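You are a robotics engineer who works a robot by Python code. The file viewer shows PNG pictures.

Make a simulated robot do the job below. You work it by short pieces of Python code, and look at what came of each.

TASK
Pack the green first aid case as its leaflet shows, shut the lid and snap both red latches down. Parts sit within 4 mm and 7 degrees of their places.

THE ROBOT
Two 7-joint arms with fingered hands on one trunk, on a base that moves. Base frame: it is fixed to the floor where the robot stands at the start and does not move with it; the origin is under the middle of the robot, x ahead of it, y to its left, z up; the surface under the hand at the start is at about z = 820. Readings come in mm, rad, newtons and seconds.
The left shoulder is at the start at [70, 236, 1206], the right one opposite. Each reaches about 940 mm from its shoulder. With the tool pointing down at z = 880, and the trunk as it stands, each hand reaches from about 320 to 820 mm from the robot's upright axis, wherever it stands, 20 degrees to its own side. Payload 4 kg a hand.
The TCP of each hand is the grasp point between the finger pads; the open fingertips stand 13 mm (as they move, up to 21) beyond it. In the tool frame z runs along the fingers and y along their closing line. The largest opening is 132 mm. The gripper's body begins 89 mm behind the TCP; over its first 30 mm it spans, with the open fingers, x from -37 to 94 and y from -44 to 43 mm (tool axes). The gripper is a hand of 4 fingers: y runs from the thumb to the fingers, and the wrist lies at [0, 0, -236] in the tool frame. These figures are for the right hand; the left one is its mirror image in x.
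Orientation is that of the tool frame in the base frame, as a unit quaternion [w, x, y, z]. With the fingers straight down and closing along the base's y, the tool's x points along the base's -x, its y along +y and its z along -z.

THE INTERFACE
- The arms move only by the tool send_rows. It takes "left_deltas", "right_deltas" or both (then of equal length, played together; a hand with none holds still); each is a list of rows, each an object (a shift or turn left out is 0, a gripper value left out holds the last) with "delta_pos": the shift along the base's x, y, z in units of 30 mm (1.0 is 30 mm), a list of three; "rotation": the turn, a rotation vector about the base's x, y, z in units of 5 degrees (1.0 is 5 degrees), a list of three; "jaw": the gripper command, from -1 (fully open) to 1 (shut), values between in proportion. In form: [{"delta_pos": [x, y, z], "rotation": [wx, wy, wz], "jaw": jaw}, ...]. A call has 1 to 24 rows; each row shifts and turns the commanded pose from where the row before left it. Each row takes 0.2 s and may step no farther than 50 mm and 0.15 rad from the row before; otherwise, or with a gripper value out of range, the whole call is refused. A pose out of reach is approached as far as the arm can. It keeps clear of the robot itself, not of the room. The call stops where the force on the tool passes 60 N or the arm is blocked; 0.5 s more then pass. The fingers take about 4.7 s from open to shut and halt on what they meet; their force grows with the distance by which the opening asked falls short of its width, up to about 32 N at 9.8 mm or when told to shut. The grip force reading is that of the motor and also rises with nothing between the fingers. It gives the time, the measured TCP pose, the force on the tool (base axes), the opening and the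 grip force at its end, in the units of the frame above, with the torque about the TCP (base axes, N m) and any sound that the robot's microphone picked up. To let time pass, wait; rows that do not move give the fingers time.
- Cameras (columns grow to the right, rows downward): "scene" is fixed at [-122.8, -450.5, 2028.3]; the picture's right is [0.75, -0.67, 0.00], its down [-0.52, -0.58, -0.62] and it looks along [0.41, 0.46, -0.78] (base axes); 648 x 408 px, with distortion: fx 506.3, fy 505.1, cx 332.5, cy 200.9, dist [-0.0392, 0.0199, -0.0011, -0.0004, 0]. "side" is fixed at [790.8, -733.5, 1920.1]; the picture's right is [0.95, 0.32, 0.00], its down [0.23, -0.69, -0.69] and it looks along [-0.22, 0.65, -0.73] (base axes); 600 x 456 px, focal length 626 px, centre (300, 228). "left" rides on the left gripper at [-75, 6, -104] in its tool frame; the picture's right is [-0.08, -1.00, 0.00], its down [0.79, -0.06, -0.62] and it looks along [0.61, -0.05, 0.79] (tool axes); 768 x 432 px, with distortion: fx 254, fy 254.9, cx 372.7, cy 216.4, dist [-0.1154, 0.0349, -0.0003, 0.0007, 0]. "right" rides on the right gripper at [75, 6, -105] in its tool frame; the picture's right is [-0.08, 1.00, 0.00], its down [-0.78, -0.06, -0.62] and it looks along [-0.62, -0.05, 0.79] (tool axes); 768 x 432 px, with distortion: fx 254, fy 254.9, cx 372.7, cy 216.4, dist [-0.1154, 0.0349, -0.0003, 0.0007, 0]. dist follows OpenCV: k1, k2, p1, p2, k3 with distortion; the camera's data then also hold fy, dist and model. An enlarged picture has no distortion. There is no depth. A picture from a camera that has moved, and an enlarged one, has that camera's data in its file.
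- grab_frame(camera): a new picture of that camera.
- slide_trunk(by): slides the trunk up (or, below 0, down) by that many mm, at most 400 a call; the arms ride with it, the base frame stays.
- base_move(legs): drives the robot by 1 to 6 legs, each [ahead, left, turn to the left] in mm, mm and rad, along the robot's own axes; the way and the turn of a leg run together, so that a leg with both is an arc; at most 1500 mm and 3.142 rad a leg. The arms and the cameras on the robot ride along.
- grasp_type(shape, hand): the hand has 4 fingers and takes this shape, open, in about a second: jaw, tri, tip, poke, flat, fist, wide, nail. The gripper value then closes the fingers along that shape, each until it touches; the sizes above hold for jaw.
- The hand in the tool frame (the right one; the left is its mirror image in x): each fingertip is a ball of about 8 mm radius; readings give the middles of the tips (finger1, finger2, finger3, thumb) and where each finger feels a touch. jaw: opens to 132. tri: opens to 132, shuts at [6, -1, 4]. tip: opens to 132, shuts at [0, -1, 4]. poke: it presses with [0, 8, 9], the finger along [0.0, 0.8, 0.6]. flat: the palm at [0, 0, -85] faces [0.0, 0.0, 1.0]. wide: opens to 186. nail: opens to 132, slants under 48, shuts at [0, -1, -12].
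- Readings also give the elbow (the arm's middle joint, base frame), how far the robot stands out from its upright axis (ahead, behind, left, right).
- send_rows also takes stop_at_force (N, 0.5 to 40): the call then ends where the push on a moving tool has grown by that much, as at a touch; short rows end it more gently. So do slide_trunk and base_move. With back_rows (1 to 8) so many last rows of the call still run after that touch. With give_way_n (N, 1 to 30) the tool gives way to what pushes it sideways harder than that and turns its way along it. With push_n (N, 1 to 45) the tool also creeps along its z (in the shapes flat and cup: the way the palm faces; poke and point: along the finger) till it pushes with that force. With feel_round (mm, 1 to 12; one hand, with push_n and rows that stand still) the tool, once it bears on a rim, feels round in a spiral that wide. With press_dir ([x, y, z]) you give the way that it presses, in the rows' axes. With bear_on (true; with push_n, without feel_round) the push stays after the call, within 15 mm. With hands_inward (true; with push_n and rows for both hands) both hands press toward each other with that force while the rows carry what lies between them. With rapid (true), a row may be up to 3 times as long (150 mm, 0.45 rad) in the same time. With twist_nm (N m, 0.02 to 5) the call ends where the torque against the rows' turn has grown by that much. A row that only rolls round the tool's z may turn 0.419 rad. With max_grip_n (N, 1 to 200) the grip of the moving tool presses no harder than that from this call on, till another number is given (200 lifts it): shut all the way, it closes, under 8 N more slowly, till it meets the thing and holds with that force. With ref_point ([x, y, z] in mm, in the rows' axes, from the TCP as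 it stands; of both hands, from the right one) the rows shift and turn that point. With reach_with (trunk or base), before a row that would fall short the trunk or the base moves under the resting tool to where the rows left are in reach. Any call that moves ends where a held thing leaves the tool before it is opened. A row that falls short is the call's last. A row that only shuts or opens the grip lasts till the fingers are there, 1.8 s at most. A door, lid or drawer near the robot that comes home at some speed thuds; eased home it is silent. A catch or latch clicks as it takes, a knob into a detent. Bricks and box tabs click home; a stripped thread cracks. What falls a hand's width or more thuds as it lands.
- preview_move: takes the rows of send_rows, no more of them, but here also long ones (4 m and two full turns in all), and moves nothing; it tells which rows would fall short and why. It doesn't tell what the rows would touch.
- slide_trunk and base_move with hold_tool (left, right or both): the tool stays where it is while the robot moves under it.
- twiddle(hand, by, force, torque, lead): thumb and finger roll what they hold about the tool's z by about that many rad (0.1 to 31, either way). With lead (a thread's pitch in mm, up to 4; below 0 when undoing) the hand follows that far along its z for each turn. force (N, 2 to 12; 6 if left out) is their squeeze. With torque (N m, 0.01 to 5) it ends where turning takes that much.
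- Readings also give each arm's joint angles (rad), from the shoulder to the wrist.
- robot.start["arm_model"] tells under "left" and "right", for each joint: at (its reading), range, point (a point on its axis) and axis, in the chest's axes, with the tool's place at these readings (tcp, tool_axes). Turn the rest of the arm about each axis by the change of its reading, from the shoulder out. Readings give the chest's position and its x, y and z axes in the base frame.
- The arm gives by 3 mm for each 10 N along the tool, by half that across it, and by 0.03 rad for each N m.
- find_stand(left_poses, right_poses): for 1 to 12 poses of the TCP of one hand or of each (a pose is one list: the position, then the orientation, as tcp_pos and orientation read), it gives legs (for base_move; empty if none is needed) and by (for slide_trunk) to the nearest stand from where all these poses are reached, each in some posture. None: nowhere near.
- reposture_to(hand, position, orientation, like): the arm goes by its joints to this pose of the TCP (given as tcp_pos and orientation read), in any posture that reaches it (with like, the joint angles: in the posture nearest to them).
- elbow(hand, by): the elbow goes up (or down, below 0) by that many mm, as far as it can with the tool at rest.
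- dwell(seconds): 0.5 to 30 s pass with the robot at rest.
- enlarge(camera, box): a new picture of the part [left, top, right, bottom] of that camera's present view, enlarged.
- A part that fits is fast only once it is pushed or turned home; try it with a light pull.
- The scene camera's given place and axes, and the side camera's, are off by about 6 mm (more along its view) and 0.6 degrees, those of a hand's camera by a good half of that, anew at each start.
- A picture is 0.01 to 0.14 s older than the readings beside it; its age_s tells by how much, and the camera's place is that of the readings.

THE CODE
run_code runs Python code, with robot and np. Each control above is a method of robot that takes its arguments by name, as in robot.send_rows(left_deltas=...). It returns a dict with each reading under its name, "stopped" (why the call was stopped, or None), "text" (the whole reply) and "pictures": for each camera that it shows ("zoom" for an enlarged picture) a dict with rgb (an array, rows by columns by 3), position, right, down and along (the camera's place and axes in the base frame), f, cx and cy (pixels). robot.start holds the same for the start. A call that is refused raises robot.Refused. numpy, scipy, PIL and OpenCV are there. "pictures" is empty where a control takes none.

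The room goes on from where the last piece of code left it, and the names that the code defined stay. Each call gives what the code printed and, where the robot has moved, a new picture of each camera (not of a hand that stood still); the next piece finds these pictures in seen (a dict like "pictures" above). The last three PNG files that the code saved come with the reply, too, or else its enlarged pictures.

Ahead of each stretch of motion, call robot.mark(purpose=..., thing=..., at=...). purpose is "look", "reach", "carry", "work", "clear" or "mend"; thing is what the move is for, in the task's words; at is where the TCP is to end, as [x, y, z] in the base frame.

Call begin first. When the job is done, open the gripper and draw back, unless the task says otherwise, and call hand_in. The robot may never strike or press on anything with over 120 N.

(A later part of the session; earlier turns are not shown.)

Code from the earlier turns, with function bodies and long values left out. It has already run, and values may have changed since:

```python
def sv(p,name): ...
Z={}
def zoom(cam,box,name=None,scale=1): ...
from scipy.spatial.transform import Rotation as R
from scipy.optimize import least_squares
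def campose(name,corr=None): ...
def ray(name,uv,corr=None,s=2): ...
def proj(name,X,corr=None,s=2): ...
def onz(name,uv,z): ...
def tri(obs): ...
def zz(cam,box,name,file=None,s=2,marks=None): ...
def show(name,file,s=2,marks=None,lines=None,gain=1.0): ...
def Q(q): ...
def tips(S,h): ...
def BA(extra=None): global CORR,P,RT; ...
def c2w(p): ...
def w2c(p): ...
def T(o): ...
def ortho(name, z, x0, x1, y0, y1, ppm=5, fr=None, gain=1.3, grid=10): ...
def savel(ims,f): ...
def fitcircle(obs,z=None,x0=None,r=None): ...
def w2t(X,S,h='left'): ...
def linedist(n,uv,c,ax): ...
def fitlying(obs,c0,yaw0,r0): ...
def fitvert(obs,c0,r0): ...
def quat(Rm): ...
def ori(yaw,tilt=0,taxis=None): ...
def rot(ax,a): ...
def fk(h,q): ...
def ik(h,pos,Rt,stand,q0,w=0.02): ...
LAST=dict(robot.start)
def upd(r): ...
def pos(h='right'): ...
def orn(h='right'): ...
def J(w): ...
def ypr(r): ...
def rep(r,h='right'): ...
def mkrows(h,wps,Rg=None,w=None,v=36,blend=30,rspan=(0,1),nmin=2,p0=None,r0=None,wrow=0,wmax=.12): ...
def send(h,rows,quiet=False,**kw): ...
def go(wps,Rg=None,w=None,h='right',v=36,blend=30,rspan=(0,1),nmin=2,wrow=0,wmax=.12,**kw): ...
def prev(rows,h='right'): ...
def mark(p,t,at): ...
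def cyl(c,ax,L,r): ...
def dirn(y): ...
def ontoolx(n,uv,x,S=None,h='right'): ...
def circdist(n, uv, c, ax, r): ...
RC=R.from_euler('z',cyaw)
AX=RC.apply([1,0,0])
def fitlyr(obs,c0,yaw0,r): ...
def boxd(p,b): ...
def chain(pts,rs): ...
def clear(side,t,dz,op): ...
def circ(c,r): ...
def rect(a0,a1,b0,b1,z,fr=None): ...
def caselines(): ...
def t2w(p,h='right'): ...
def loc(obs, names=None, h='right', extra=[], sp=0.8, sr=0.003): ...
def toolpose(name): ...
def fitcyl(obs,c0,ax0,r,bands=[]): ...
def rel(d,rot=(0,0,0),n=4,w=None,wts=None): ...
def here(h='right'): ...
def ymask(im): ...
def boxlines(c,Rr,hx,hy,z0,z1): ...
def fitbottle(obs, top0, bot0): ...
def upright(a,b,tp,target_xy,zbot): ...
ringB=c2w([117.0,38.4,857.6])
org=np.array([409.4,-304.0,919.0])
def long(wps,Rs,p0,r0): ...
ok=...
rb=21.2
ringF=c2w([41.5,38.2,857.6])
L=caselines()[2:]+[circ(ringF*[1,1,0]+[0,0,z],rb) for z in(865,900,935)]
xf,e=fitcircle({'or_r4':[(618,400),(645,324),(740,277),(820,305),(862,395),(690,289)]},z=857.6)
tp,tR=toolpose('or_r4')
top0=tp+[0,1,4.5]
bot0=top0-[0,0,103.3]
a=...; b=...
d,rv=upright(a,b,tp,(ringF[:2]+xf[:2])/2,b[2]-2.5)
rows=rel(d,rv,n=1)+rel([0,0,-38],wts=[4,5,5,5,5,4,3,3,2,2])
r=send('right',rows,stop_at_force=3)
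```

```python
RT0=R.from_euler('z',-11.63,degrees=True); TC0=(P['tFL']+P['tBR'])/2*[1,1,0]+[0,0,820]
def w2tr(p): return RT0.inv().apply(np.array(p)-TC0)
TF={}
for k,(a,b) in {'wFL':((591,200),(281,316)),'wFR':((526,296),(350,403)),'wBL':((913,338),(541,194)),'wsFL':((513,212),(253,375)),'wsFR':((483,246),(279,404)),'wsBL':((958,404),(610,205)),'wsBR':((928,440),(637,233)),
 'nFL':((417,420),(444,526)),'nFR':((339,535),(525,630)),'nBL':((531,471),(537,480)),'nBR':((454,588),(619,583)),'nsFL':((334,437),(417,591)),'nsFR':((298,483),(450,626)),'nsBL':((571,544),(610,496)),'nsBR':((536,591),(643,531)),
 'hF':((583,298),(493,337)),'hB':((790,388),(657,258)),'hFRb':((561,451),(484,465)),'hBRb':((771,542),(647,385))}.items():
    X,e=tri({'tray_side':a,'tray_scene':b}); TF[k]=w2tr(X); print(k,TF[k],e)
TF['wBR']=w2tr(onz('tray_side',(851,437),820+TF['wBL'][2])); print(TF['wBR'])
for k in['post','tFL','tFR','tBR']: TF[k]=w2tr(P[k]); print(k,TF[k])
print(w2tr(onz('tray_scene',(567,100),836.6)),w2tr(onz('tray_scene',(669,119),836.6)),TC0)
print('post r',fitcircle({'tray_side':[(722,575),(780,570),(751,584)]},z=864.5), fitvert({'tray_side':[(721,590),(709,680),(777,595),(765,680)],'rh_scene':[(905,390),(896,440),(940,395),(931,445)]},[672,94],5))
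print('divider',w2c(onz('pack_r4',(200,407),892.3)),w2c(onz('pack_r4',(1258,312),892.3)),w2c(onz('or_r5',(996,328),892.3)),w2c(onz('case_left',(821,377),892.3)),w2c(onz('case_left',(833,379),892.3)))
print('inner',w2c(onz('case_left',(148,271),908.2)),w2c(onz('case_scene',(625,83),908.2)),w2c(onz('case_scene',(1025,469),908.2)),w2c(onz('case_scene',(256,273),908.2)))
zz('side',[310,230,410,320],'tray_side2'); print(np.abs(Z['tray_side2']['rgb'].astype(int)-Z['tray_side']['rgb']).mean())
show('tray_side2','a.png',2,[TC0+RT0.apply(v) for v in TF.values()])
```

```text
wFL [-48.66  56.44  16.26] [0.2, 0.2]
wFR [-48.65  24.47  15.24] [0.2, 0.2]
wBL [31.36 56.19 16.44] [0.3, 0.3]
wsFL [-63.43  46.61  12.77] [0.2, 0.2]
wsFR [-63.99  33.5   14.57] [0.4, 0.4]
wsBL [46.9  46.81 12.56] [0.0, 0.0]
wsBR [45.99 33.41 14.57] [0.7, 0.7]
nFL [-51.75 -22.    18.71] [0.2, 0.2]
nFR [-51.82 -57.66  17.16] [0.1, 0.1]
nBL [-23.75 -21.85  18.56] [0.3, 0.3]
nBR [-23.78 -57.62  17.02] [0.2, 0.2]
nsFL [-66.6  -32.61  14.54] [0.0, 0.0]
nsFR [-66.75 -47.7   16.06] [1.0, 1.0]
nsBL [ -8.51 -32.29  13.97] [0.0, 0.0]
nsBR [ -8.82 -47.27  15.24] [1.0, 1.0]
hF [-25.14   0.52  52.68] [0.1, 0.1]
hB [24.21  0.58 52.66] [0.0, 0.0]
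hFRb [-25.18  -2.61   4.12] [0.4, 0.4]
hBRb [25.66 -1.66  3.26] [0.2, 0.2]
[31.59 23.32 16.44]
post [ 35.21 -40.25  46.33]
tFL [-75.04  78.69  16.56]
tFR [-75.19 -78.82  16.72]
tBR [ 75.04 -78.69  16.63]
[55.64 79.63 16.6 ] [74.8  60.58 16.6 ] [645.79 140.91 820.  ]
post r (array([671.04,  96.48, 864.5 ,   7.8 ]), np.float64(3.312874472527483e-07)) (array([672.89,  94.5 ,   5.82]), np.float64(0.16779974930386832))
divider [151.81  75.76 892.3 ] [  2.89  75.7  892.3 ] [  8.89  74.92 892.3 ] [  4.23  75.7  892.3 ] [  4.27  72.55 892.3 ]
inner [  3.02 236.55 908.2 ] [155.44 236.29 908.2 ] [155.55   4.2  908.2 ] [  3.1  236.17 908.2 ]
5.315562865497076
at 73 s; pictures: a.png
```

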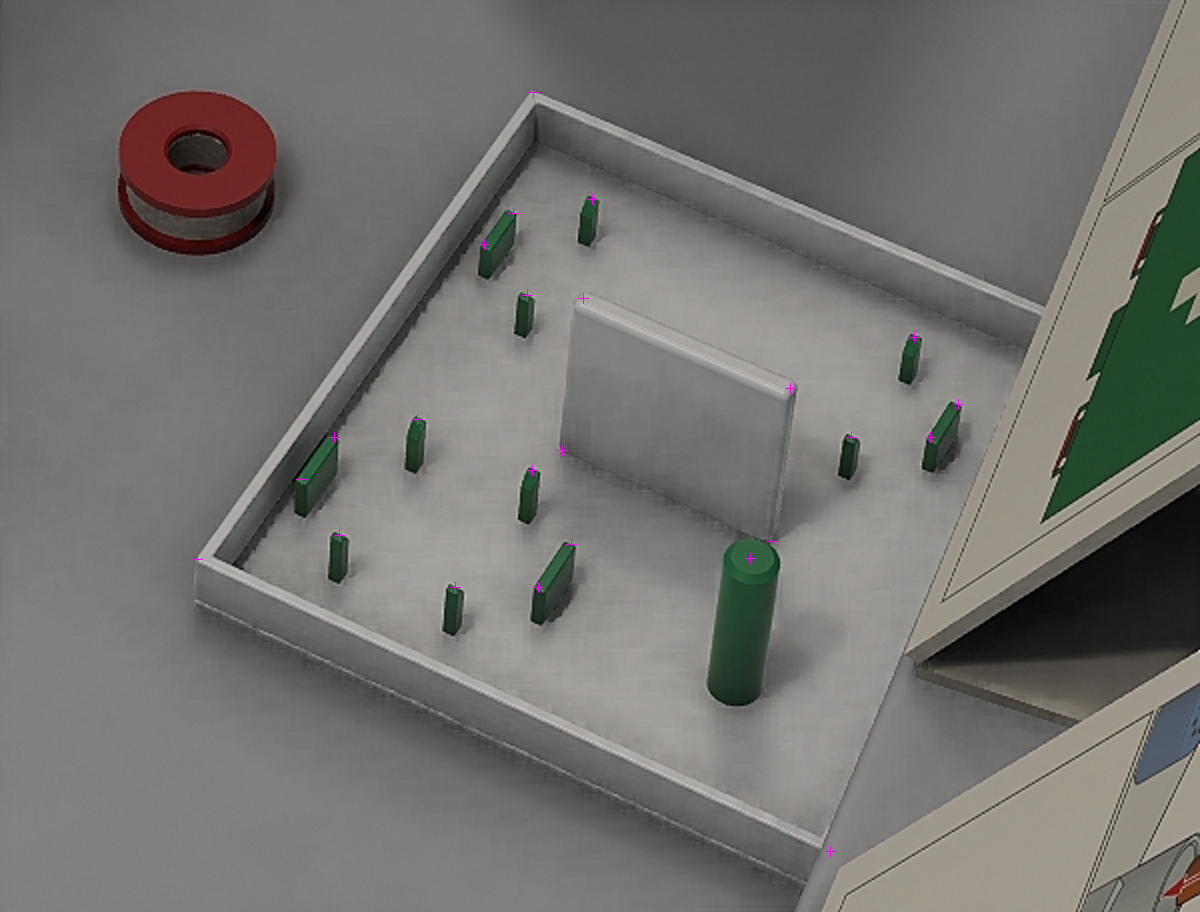

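```python
p0,r0=here()
mark('clear','orange wound wash bottle',p0+[0,0,30])
r=send('right',[{'jaw':J(40)},{'jaw':J(40)}]+rel([0,0,28],wts=[1,2,2]),quiet=True)
assert not r['stopped']
hd=TC0*[1,1,0]+[0,0,866.5]; Rt=ori(-11.63)
mark('reach','tray',hd)
p0,r0=here()
rows=mkrows('right',[p0+[5,-15,20],[500,205,968],hd+[0,0,75],hd+[0,0,26]],Rt,w=28,blend=[15,70,40],wrow=2,v=38,p0=p0,r0=r0)
pr=prev(rows)
if 'every row' in pr['text']:
    r=send('right',rows)
    def traylines(c,Rr):
        return [c+Rr.apply([[-75.1,78.75,16.6],[-75.1,-78.75,16.6],[75.1,-78.75,16.6],[75.1,60,16.6],[56,78.75,16.6],[-75.1,78.75,16.6]]),c+Rr.apply([[-25,0,3.5],[-25,0,53],[25,0,53],[25,0,3.5]])]
    zz('right',[140,0,620,290],'tray_r2'); show('tray_r2','a.png',2,[TC0+RT0.apply(v) for v in TF.values()],traylines(TC0,RT0),gain=1.2)
    zz('side',[280,120,380,205],'pack_s'); show('pack_s','b.png',2,None,[circ([*ringB[:2],930],12.9),circ([*ringF[:2],930],12.9)],gain=1.5)
```

```text
13 every row is in reach
right fingertips at the last pose, as now bent (base frame): [[630.0, 174.0, 888.0], [653.0, 169.0, 887.0], [675.0, 164.0, 888.0], [641.0, 113.0, 889.0]]
stopped None t 78.7
right pos [644.7 142.2 894.4] ypr [-11.14   0.13   0.1 ] F [0.0, 0.2, -0.3] M [-0.01, 0.01, 0.0] open 27.8 grip 0.0
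tips [[22.7, 22.0, 4.4], [0.1, 20.8, 4.7], [-22.3, 21.7, 5.2], [-0.5, -23.0, 4.6]] q [1.881, 0.36, -2.211, 1.241, -1.154, 0.443, 1.072] elbow [391.6, 15.0, 1293.0]
at 79 s; pictures: scene, right, side, a.png, b.png
```

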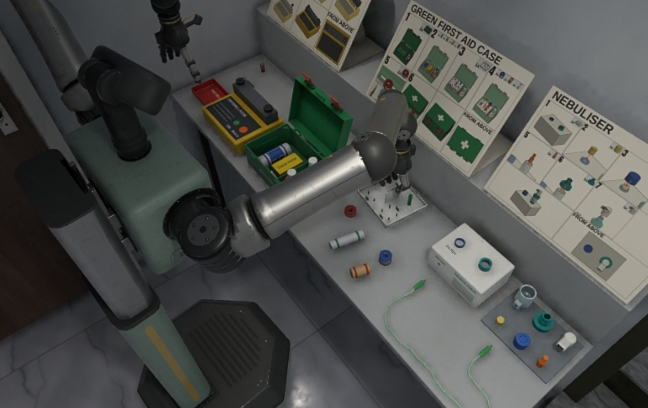

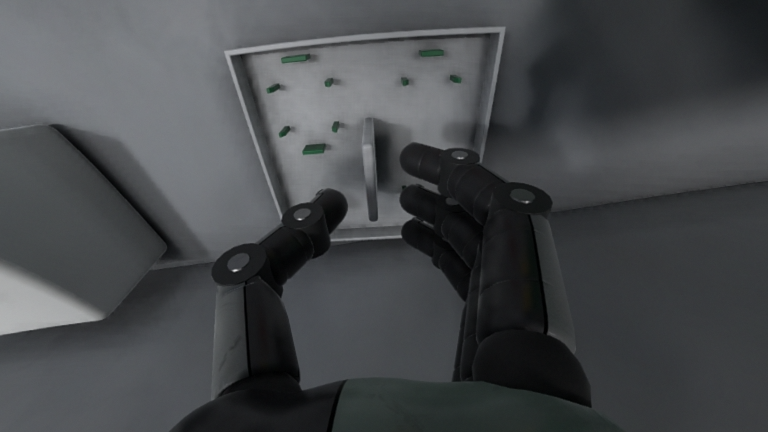

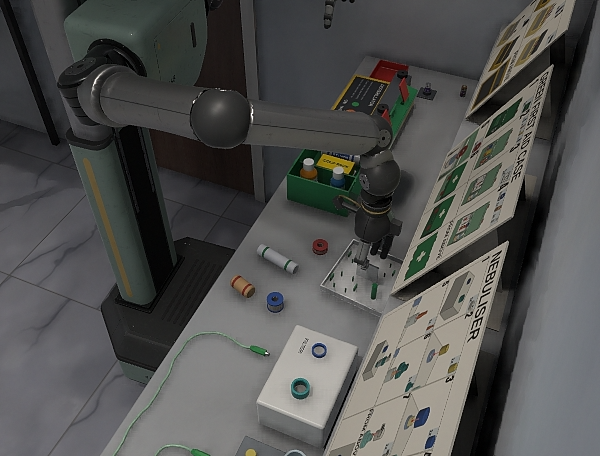

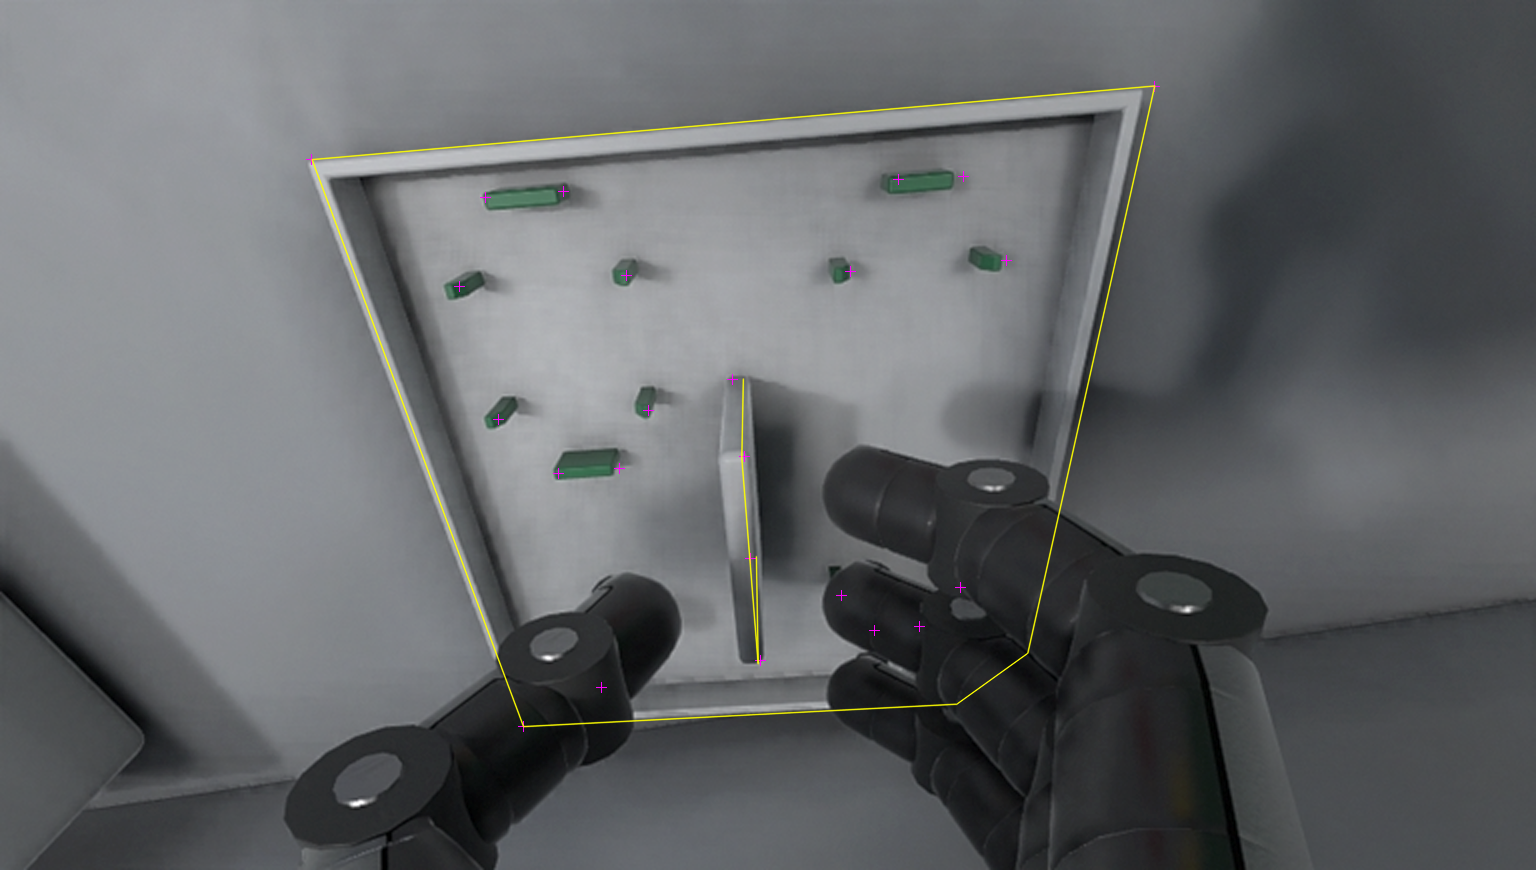

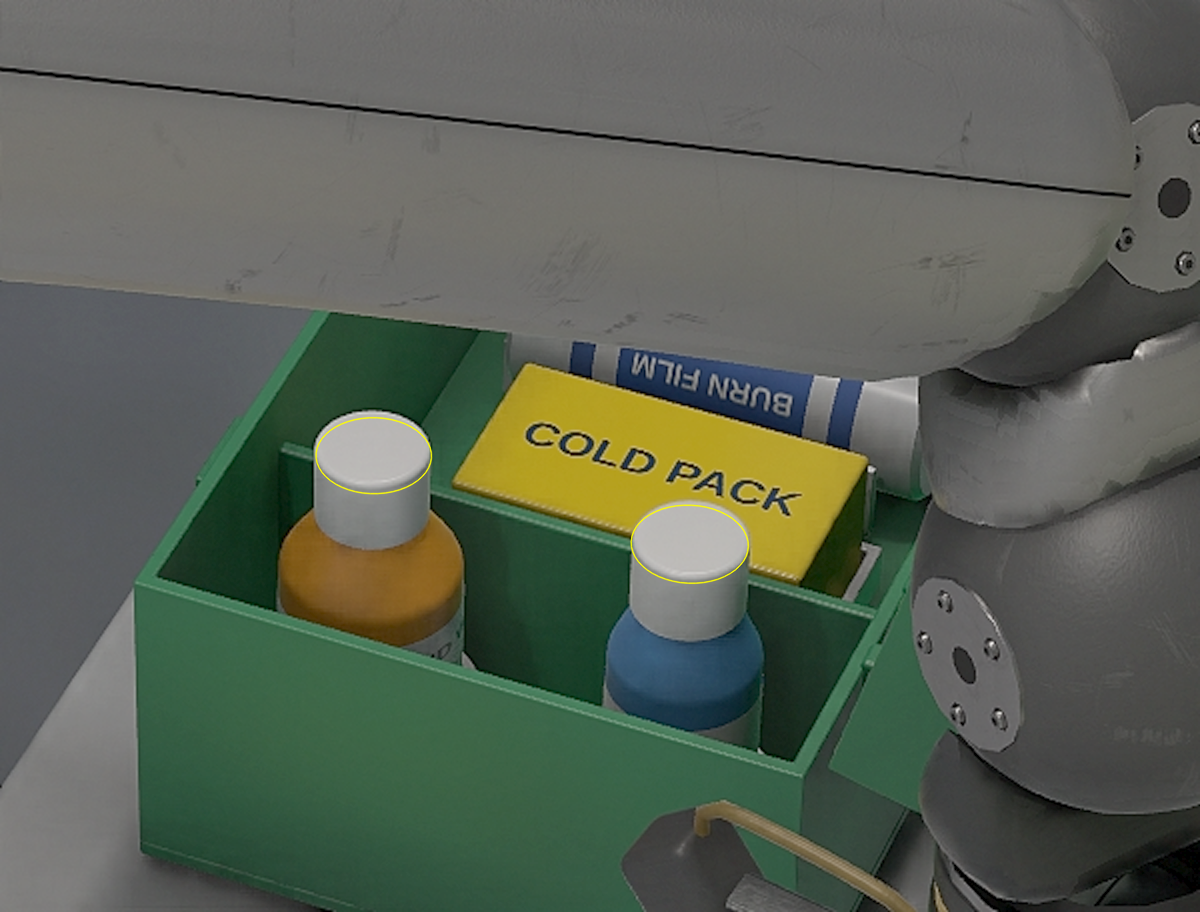

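```python
tp,tR=toolpose('tray_r2'); a=onz('tray_r2',(735,456),872.7); b=onz('tray_r2',(750,663),872.7); e=(a+b)/2; print(a,b,tp,ypr(tR))
f0=onz('tray_r2',(308,162),836.6); f1=onz('tray_r2',(1143,90),836.6); yw=np.degrees(np.arctan2(-(f1-f0)[0],(f1-f0)[1])); print(f0,f1,yw,np.linalg.norm(f1-f0))
e[2]=866.5; e+=RT0.apply([0,.5,0])
rows=mkrows('right',[e],ori(yw),v=14,p0=tp,r0=tR)+[{'jaw':1},{'jaw':1}]
r=send('right',rows,max_grip_n=18)
zz('right',[140,0,620,290],'tray_r3'); show('tray_r3','a.png',2,None,traylines(TC0,RT0),gain=1.2)
zz('side',[310,230,410,320],'tray_side2');show('tray_side2','b.png',2,None,traylines(TC0,RT0))
```

```text
[620.75 144.86 872.7 ] [669.97 134.09 872.7 ] [644.79 141.48 893.34] [-11.24   0.13  -0.11]
[556.56  77.96 836.6 ] [588.23 231.26 836.6 ] -11.671197189595423 156.5335255753392
stopped None t 81.5
right pos [647.3 140.4 866.8] ypr [-11.71   0.13   0.1 ] F [0.3, 0.4, 0.3] M [0.02, -0.01, -0.03] open 1.1 grip 18.0
tips [[22.8, 7.3, 4.9], [0.3, 7.4, 5.2], [-22.7, 7.7, 5.6], [0.2, -11.3, 3.8]] q [1.827, 0.353, -2.215, 1.21, -1.124, 0.415, 1.073] elbow [399.1, 15.5, 1273.4]
  > left_mean force: [-0.07, 0.22, 0.17]
  > right_mean force: [0.26, 0.31, 0.22]
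  > right_touch: [[22.9, 0.7, 5.1], [-0.4, 2.3, 5.7], [-22.8, 3.3, 5.0], [-0.4, -3.7, 3.0]]
at 82 s; pictures: scene, right, side, a.png, b.png
```

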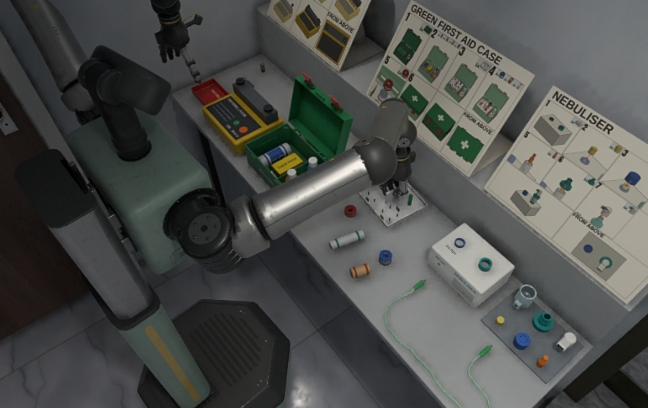

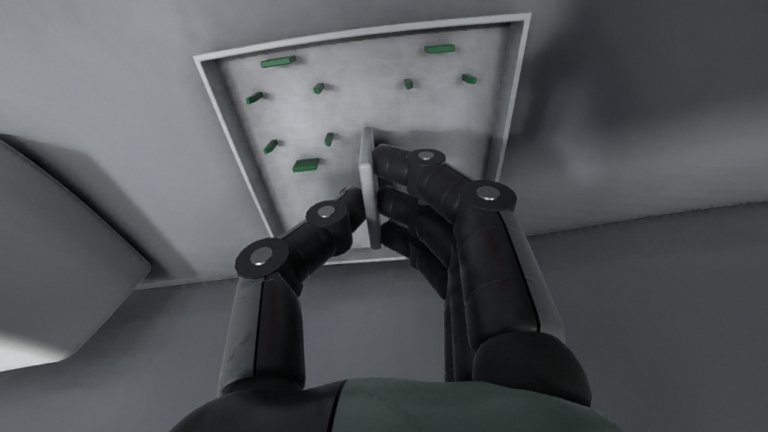

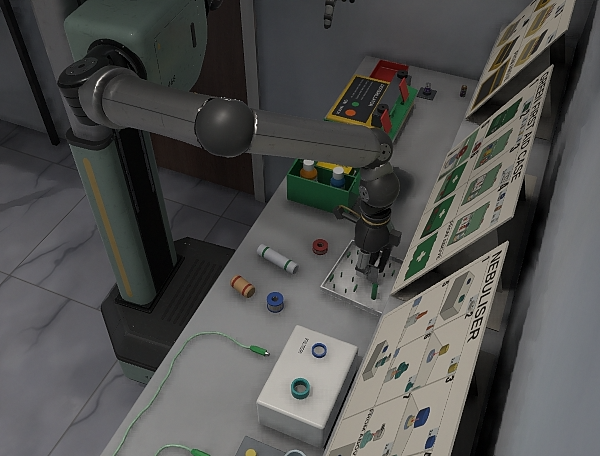

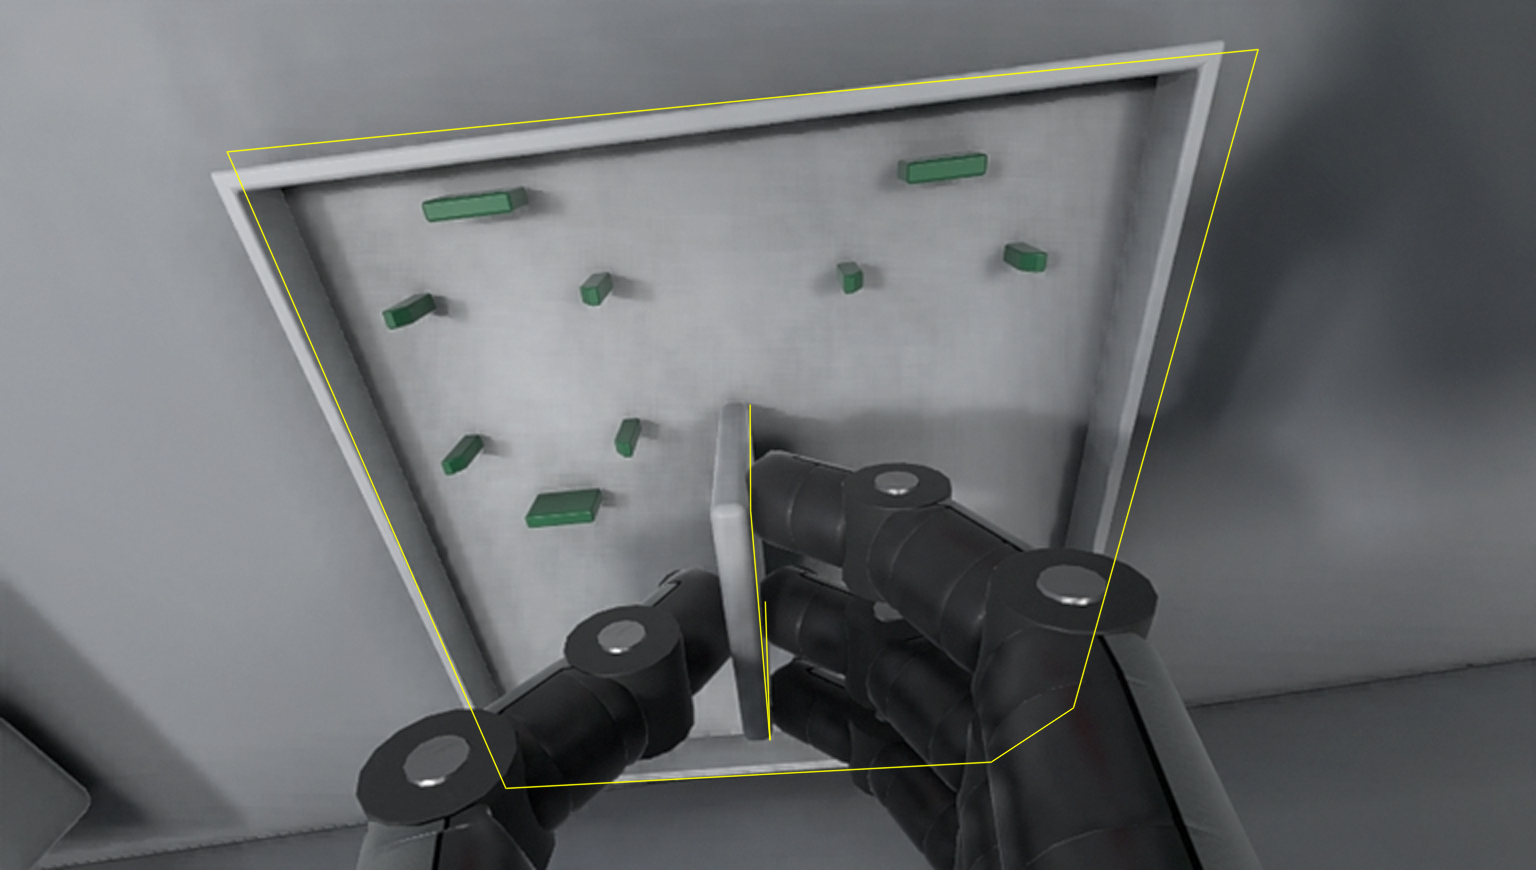

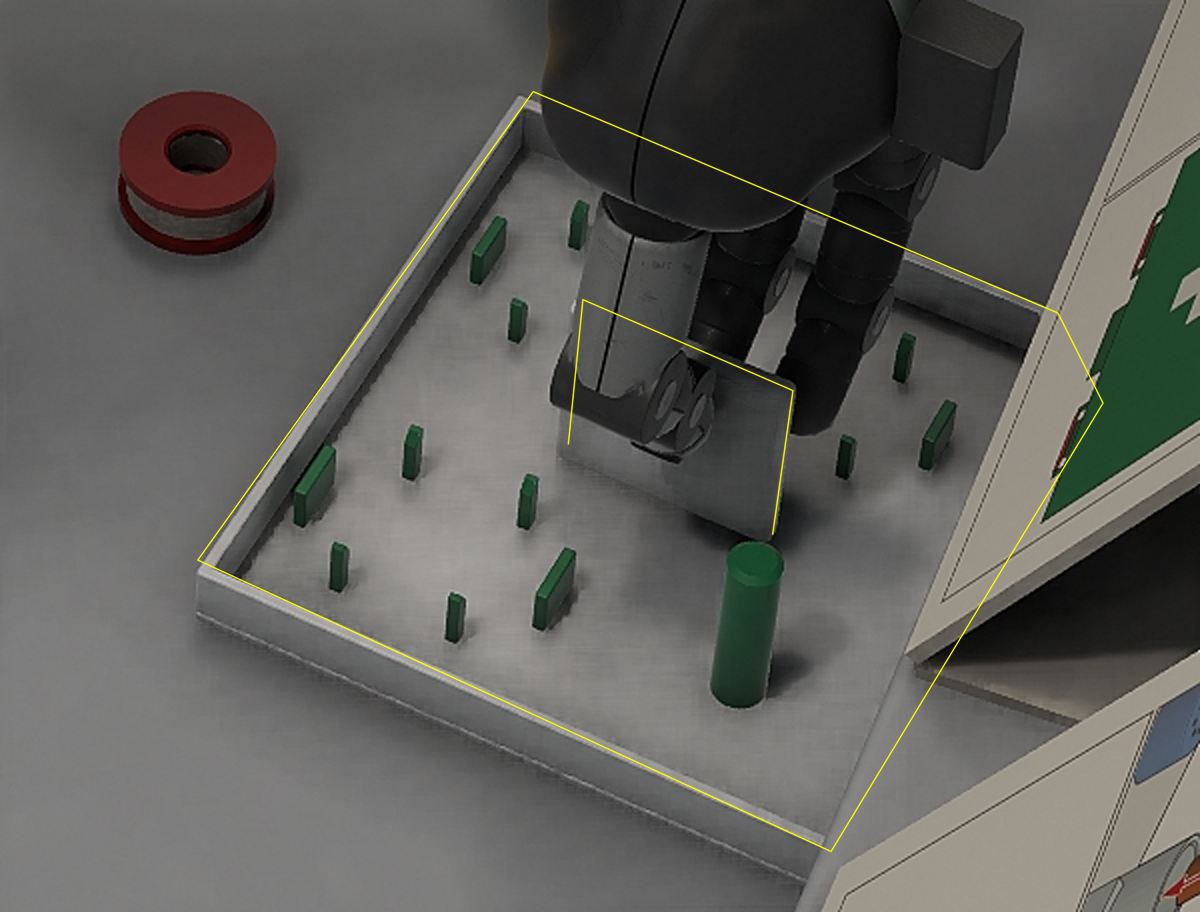

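```python
tray_goal=c2w([79.3,156.1,878.7])
tgt=tray_goal+RC.apply([0.5,1.5,46.5]); Rt2=ori(-5.5,1.5,AX)
mark('carry','tray',tgt)
p0,r0=here()
rows=mkrows('right',[p0+[-10,0,65],[458,165,1002],[tgt[0]-5,tgt[1],1002],[tgt[0],tgt[1],967]],Rt2,blend=[40,70,30],rspan=(.1,.7),v=34,p0=p0,r0=r0)
pp=p0+np.cumsum([np.array(q['delta_pos'])*30 for q in rows],0); print(np.round(w2c(pp)).T)
pr=prev(rows)
if 'every row' in pr['text']:
    r=send('right',rows)
    zz('right',[90,0,640,300],'tray_r4'); show('tray_r4','a.png',2,None,caselines()[:1],gain=1.4)
    zz('side',[280,100,390,190],'tray_s');show('tray_s','b.png',2,None,caselines()[:1],gain=1.3)
    zz('scene',[235,115,343,185],'tray_c');show('tray_c','c.png',2,None,caselines()[:1],gain=1.3)
```

```text
[[ 266.  264.  256.  234.  205.  174.  144.  114.   89.   77.   76.   76.   76.   75.   75.   75.   75.   77.   79.   80.]
 [-159. -160. -160. -159. -157. -155. -153. -147. -128.  -98.  -65.  -32.    1.   33.   66.   99.  132.  154.  158.  158.]
 [ 872.  888.  914.  938.  952.  964.  976.  987.  997. 1001. 1002. 1002. 1002. 1002. 1002. 1002. 1002.  988.  972.  967.]]
20 every row is in reach
right fingertips at the last pose, as now bent (base frame): [[464.0, 480.0, 962.0], [487.0, 479.0, 962.0], [510.0, 476.0, 962.0], [485.0, 460.0, 964.0]]
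stopped None t 86.3
right pos [486.8 470.  968.2] ypr [-5.85 -0.37  1.74] F [-0.3, -0.3, -0.4] M [0.02, 0.02, 0.0] open 1.2 grip 17.7
tips [[22.8, 7.3, 4.9], [0.3, 7.4, 5.2], [-22.7, 7.7, 5.6], [0.2, -11.3, 3.8]] q [2.032, -0.145, -1.923, 1.461, -1.162, 0.485, 1.733] elbow [377.8, 192.0, 1349.9]
  > right_touch: [[22.8, 1.1, 4.8], [0.2, 1.8, 5.7], [-23.3, 3.0, 5.4], [-0.2, -4.4, 4.4]]
at 86 s; pictures: scene, right, side, a.png, b.png, c.png
```

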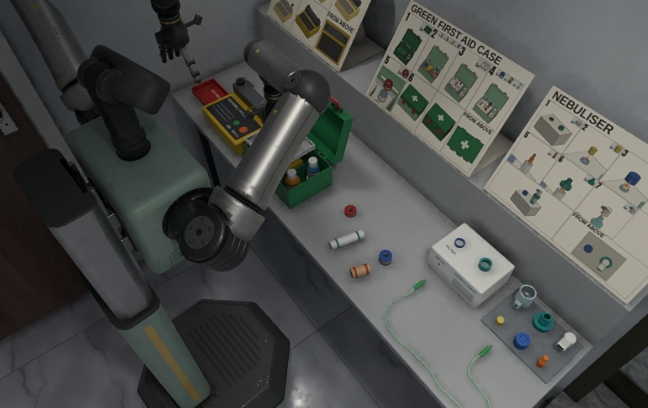

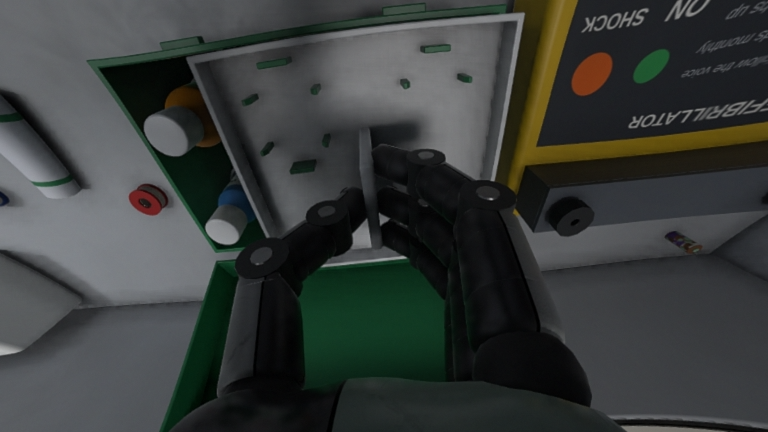

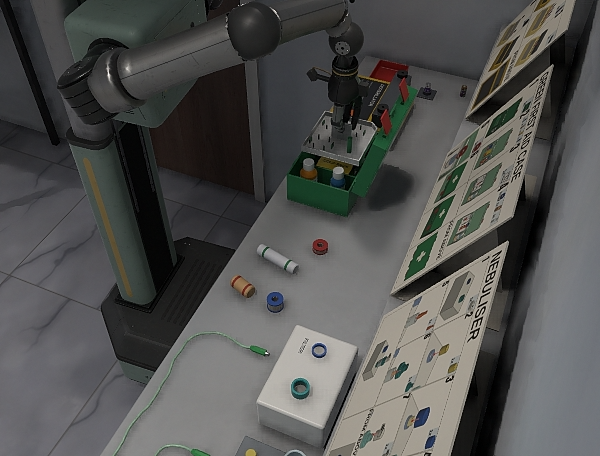

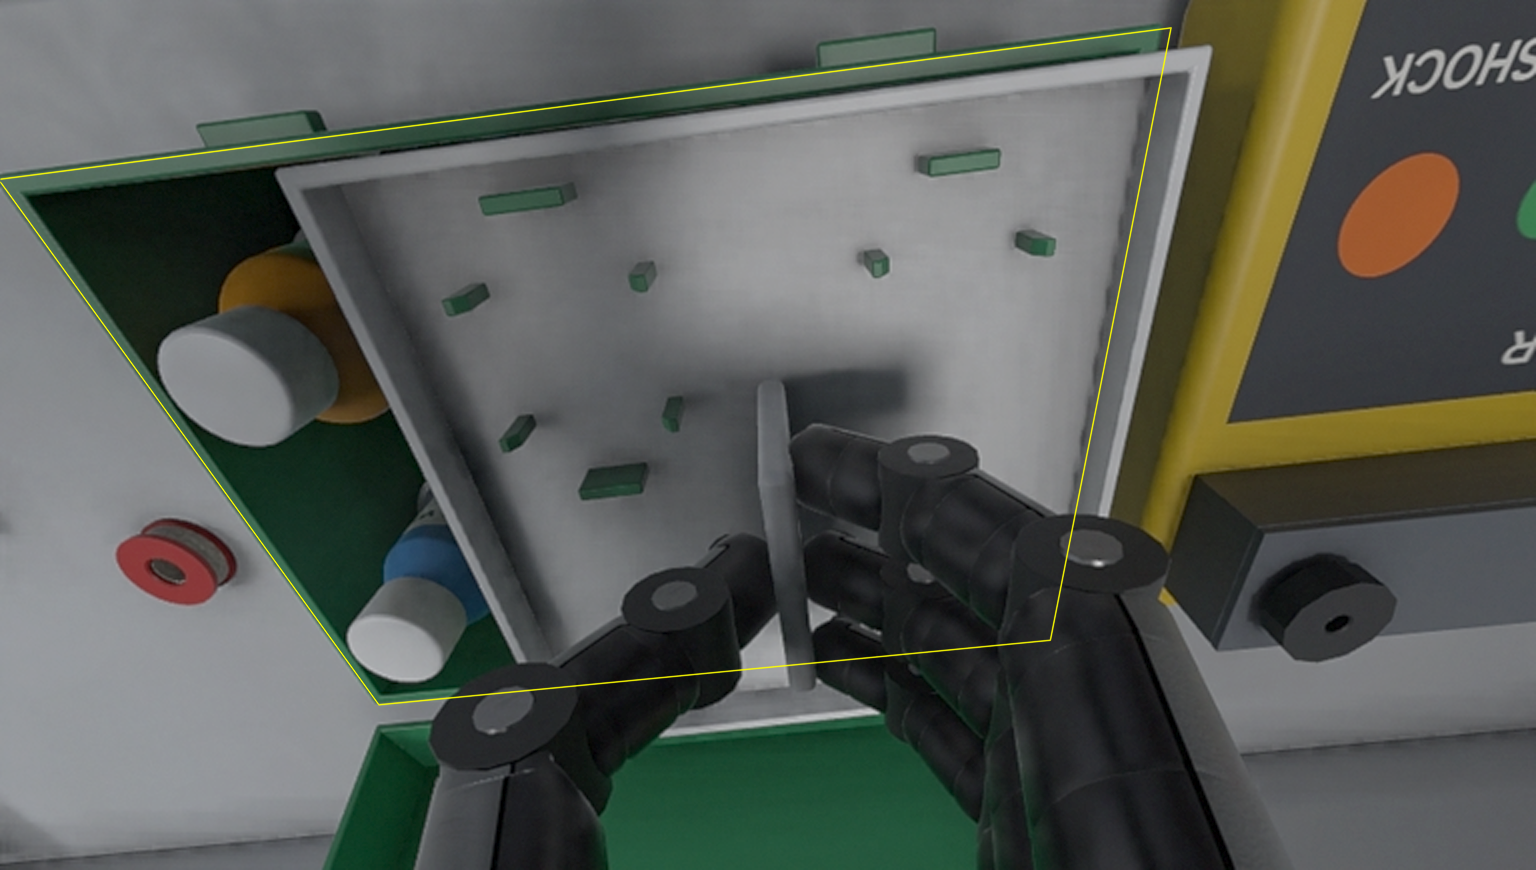

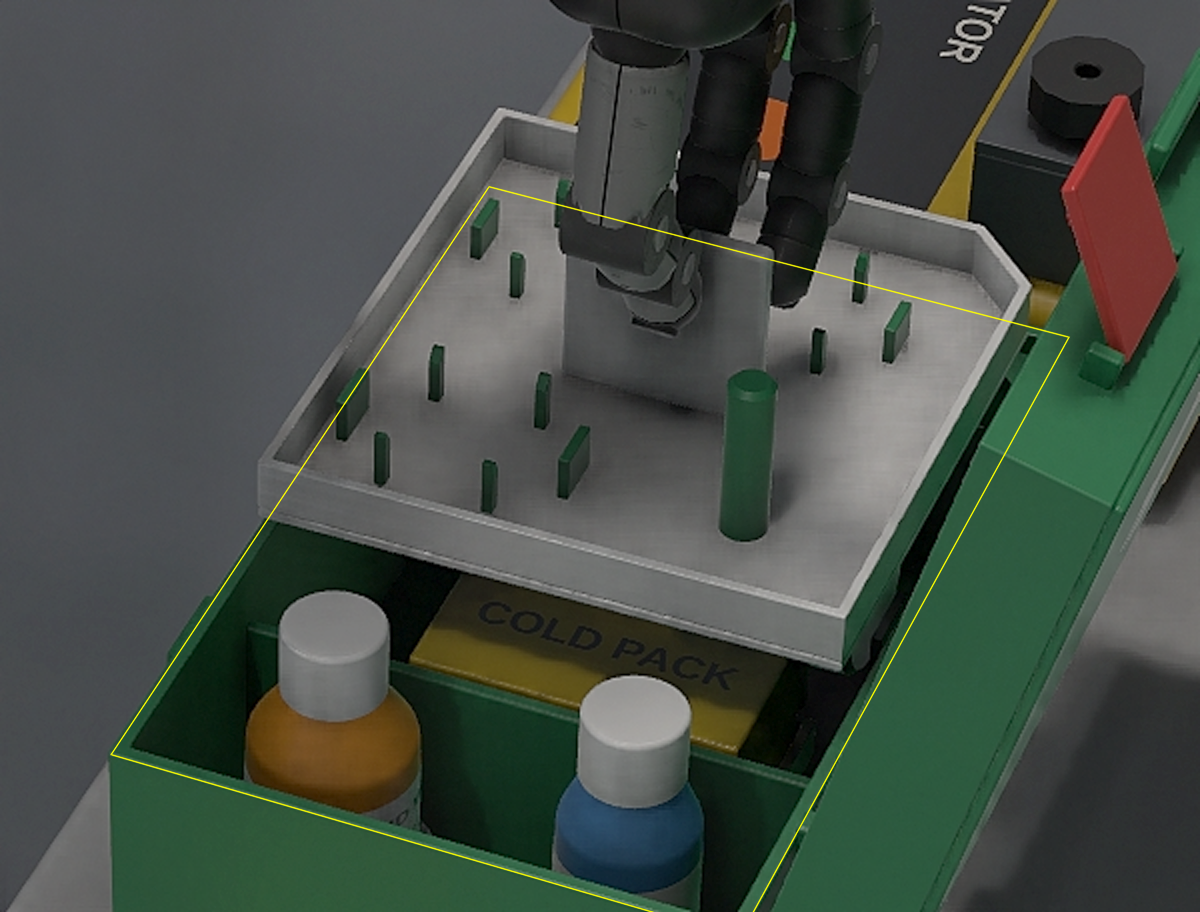

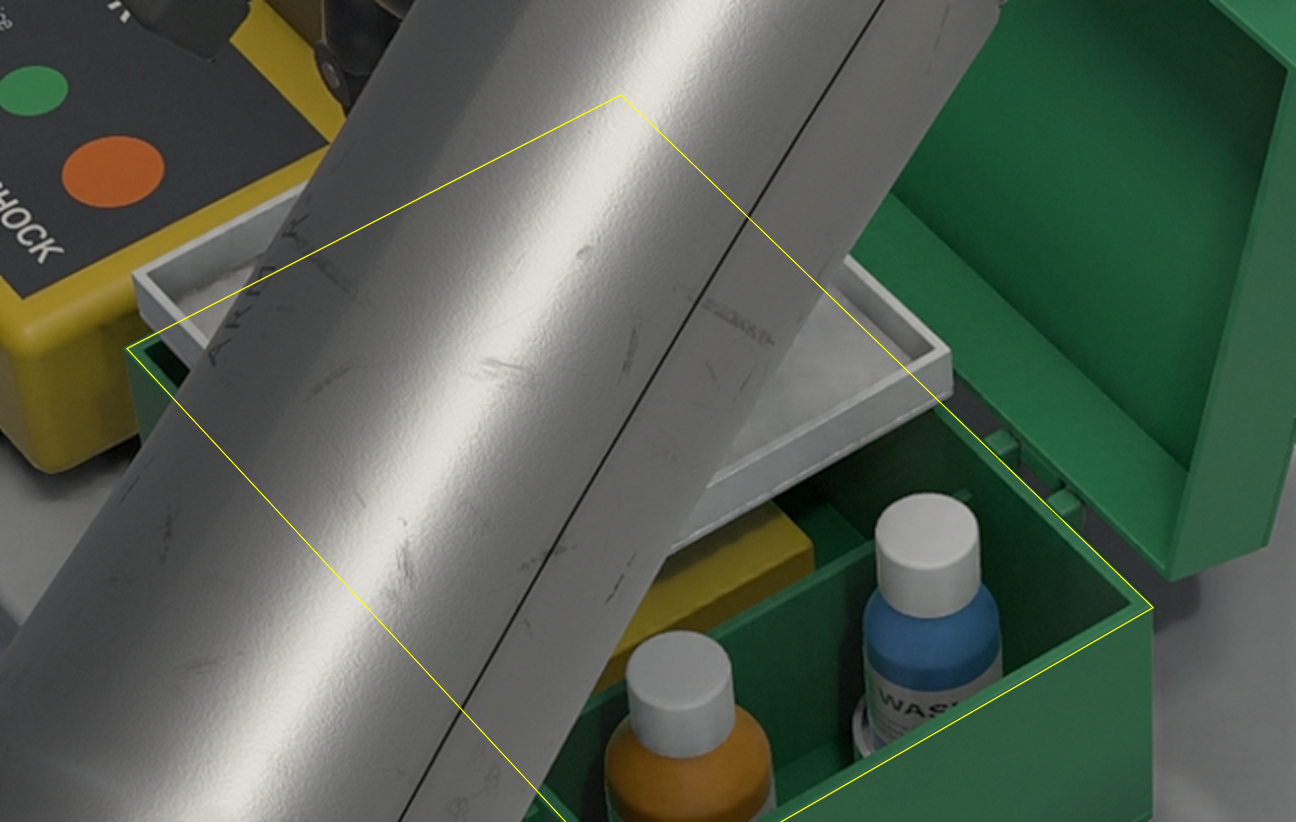

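```python
x=loc([('tray_r4',(1162,24),'cFL'),('tray_r4',(378,706),'cBR'),('tray_r4',(165,570),'red'),('tray_r4',(-6,176),'cFR'),('tray_r4',(1337,624),'dk')])
TM={'FL':[-75.1,78.75,16.6],'FR':[-75.1,-78.75,16.6],'BR':[75.1,-78.75,16.6],'C1':[56,78.75,16.6],'C2':[75.1,59.7,16.6],'post':[35.3,-40.1,46.3],'hB':[25,0,52.7],'hF':[-25,0,52.7]}
for k in ['wFL','wFR','nFL','nFR','nBL','nBR']: TM[k]=TF[k]
def fittray(obs,c0,R_0):
    rs=[(ray(n,uv),np.array(TM[k])) for n,uv,k in obs]
    def f(x):
        Rr=R.from_rotvec(x[3:])*R_0; out=[]
        for (o,d),m in rs:
            e=c0+x[:3]+Rr.apply(m)-o; out+=list(e-d*(e@d))
        return out
    s=least_squares(f,np.zeros(6)); print('res',np.linalg.norm(s.fun.reshape(-1,3),axis=1))
    c=c0+s.x[:3]; Rr=R.from_rotvec(s.x[3:])*R_0
    print(w2c(c),(RC.inv()*Rr).as_euler('ZYX',degrees=True)); return c,Rr
o1=[('tray_s',(498,108),'FL'),('tray_s',(257,461),'FR'),('tray_s',(845,618),'BR'),('tray_s',(982,224),'C1'),('tray_s',(1032,288),'C2'),('tray_s',(752,381),'post'),('tray_c',(131,273),'FL'),('tray_c',(952,349),'BR')]
o2=[('tray_r4',(1213,46),'FL'),('tray_r4',(275,170),'FR'),('tray_r4',(803,689),'hB'),('tray_r4',(777,485),'hF'),('tray_r4',(449,307),'nFR'),('tray_r4',(1049,246),'wFL'),('tray_r4',(505,445),'nBR')]
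fittray(o1,tray_goal+[0,0,42],RC); fittray(o2,tray_goal+[0,0,42],RC)
c,Rr=fittray(o1+o2,tray_goal+[0,0,42],RC)
tp,tR=toolpose('tray_r4'); print(w2c(tp))
```

```text
hand error [0.4  0.73 0.5 ] [ 0.19 -0.01  0.07] res [0.54 0.91 0.68 0.4  0.29]
res [0.28 0.07 0.39 0.63 0.32 0.49 0.01 0.04]
[ 79.05 156.93 922.56] [ 0.29 -0.43 -0.87]
res [0.23 0.84 0.25 0.39 0.51 0.3  0.53]
[ 79.55 155.55 922.67] [ 0.28 -0.08 -0.91]
res [0.4  0.14 0.4  0.64 0.29 0.52 0.7  0.87 0.27 0.8  0.56 0.54 0.63 0.6  0.53]
[ 79.34 155.82 923.38] [ 0.33 -0.41 -0.9 ]
[ 80.34 157.3  969.01]
at 86 s; pictures: none, as the robot has not moved
```

```python
c=c2w([79.25,156.4,922.8]); rv=RC.apply([.9,.3,-.3]); dR=R.from_rotvec(np.radians(rv))
c2=tp+dR.apply(c-tp); d=c2w([79.3,156.0,914.5])-c2; print(d)
rows=rel(d,rv,n=2)+rel([0,0,-39],wts=[4,4,4,4,4,4,4,3,2,2,2,2])
r=send('right',rows,stop_at_force=2.5)
zz('right',[90,0,640,300],'tray_r5'); show('tray_r5','a.png',2,None,None,gain=1.4)
zz('side',[280,110,390,200],'tray_s2');show('tray_s2','b.png',2,None,traylines(tray_goal,RC),gain=1.3)
```

```text
[ 0.21 -1.15 -8.3 ]
stopped stopped in row 14 (right hand): the force on the tool changed by as much as was asked; the commanded pose now lies on the row's line, as far along as the tool got t 89.5
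right pos [487.  469.6 925.5] ypr [-6.08 -0.1   2.42] F [1.0, 0.2, 0.3] M [0.01, 0.01, -0.02] open 1.2 grip 17.9
tips [[22.8, 7.3, 4.9], [-0.3, 7.3, 4.5], [-22.7, 7.7, 5.6], [0.2, -11.3, 3.8]] q [1.948, -0.14, -1.953, 1.473, -1.124, 0.401, 1.742] elbow [388.7, 190.4, 1324.0]
  > right_touch: [[23.0, 1.1, 5.0], [0.6, 2.1, 4.7], [-23.7, 1.7, 5.5], [0.7, -4.7, 3.4]]
at 90 s; pictures: scene, right, side, a.png, b.png
```

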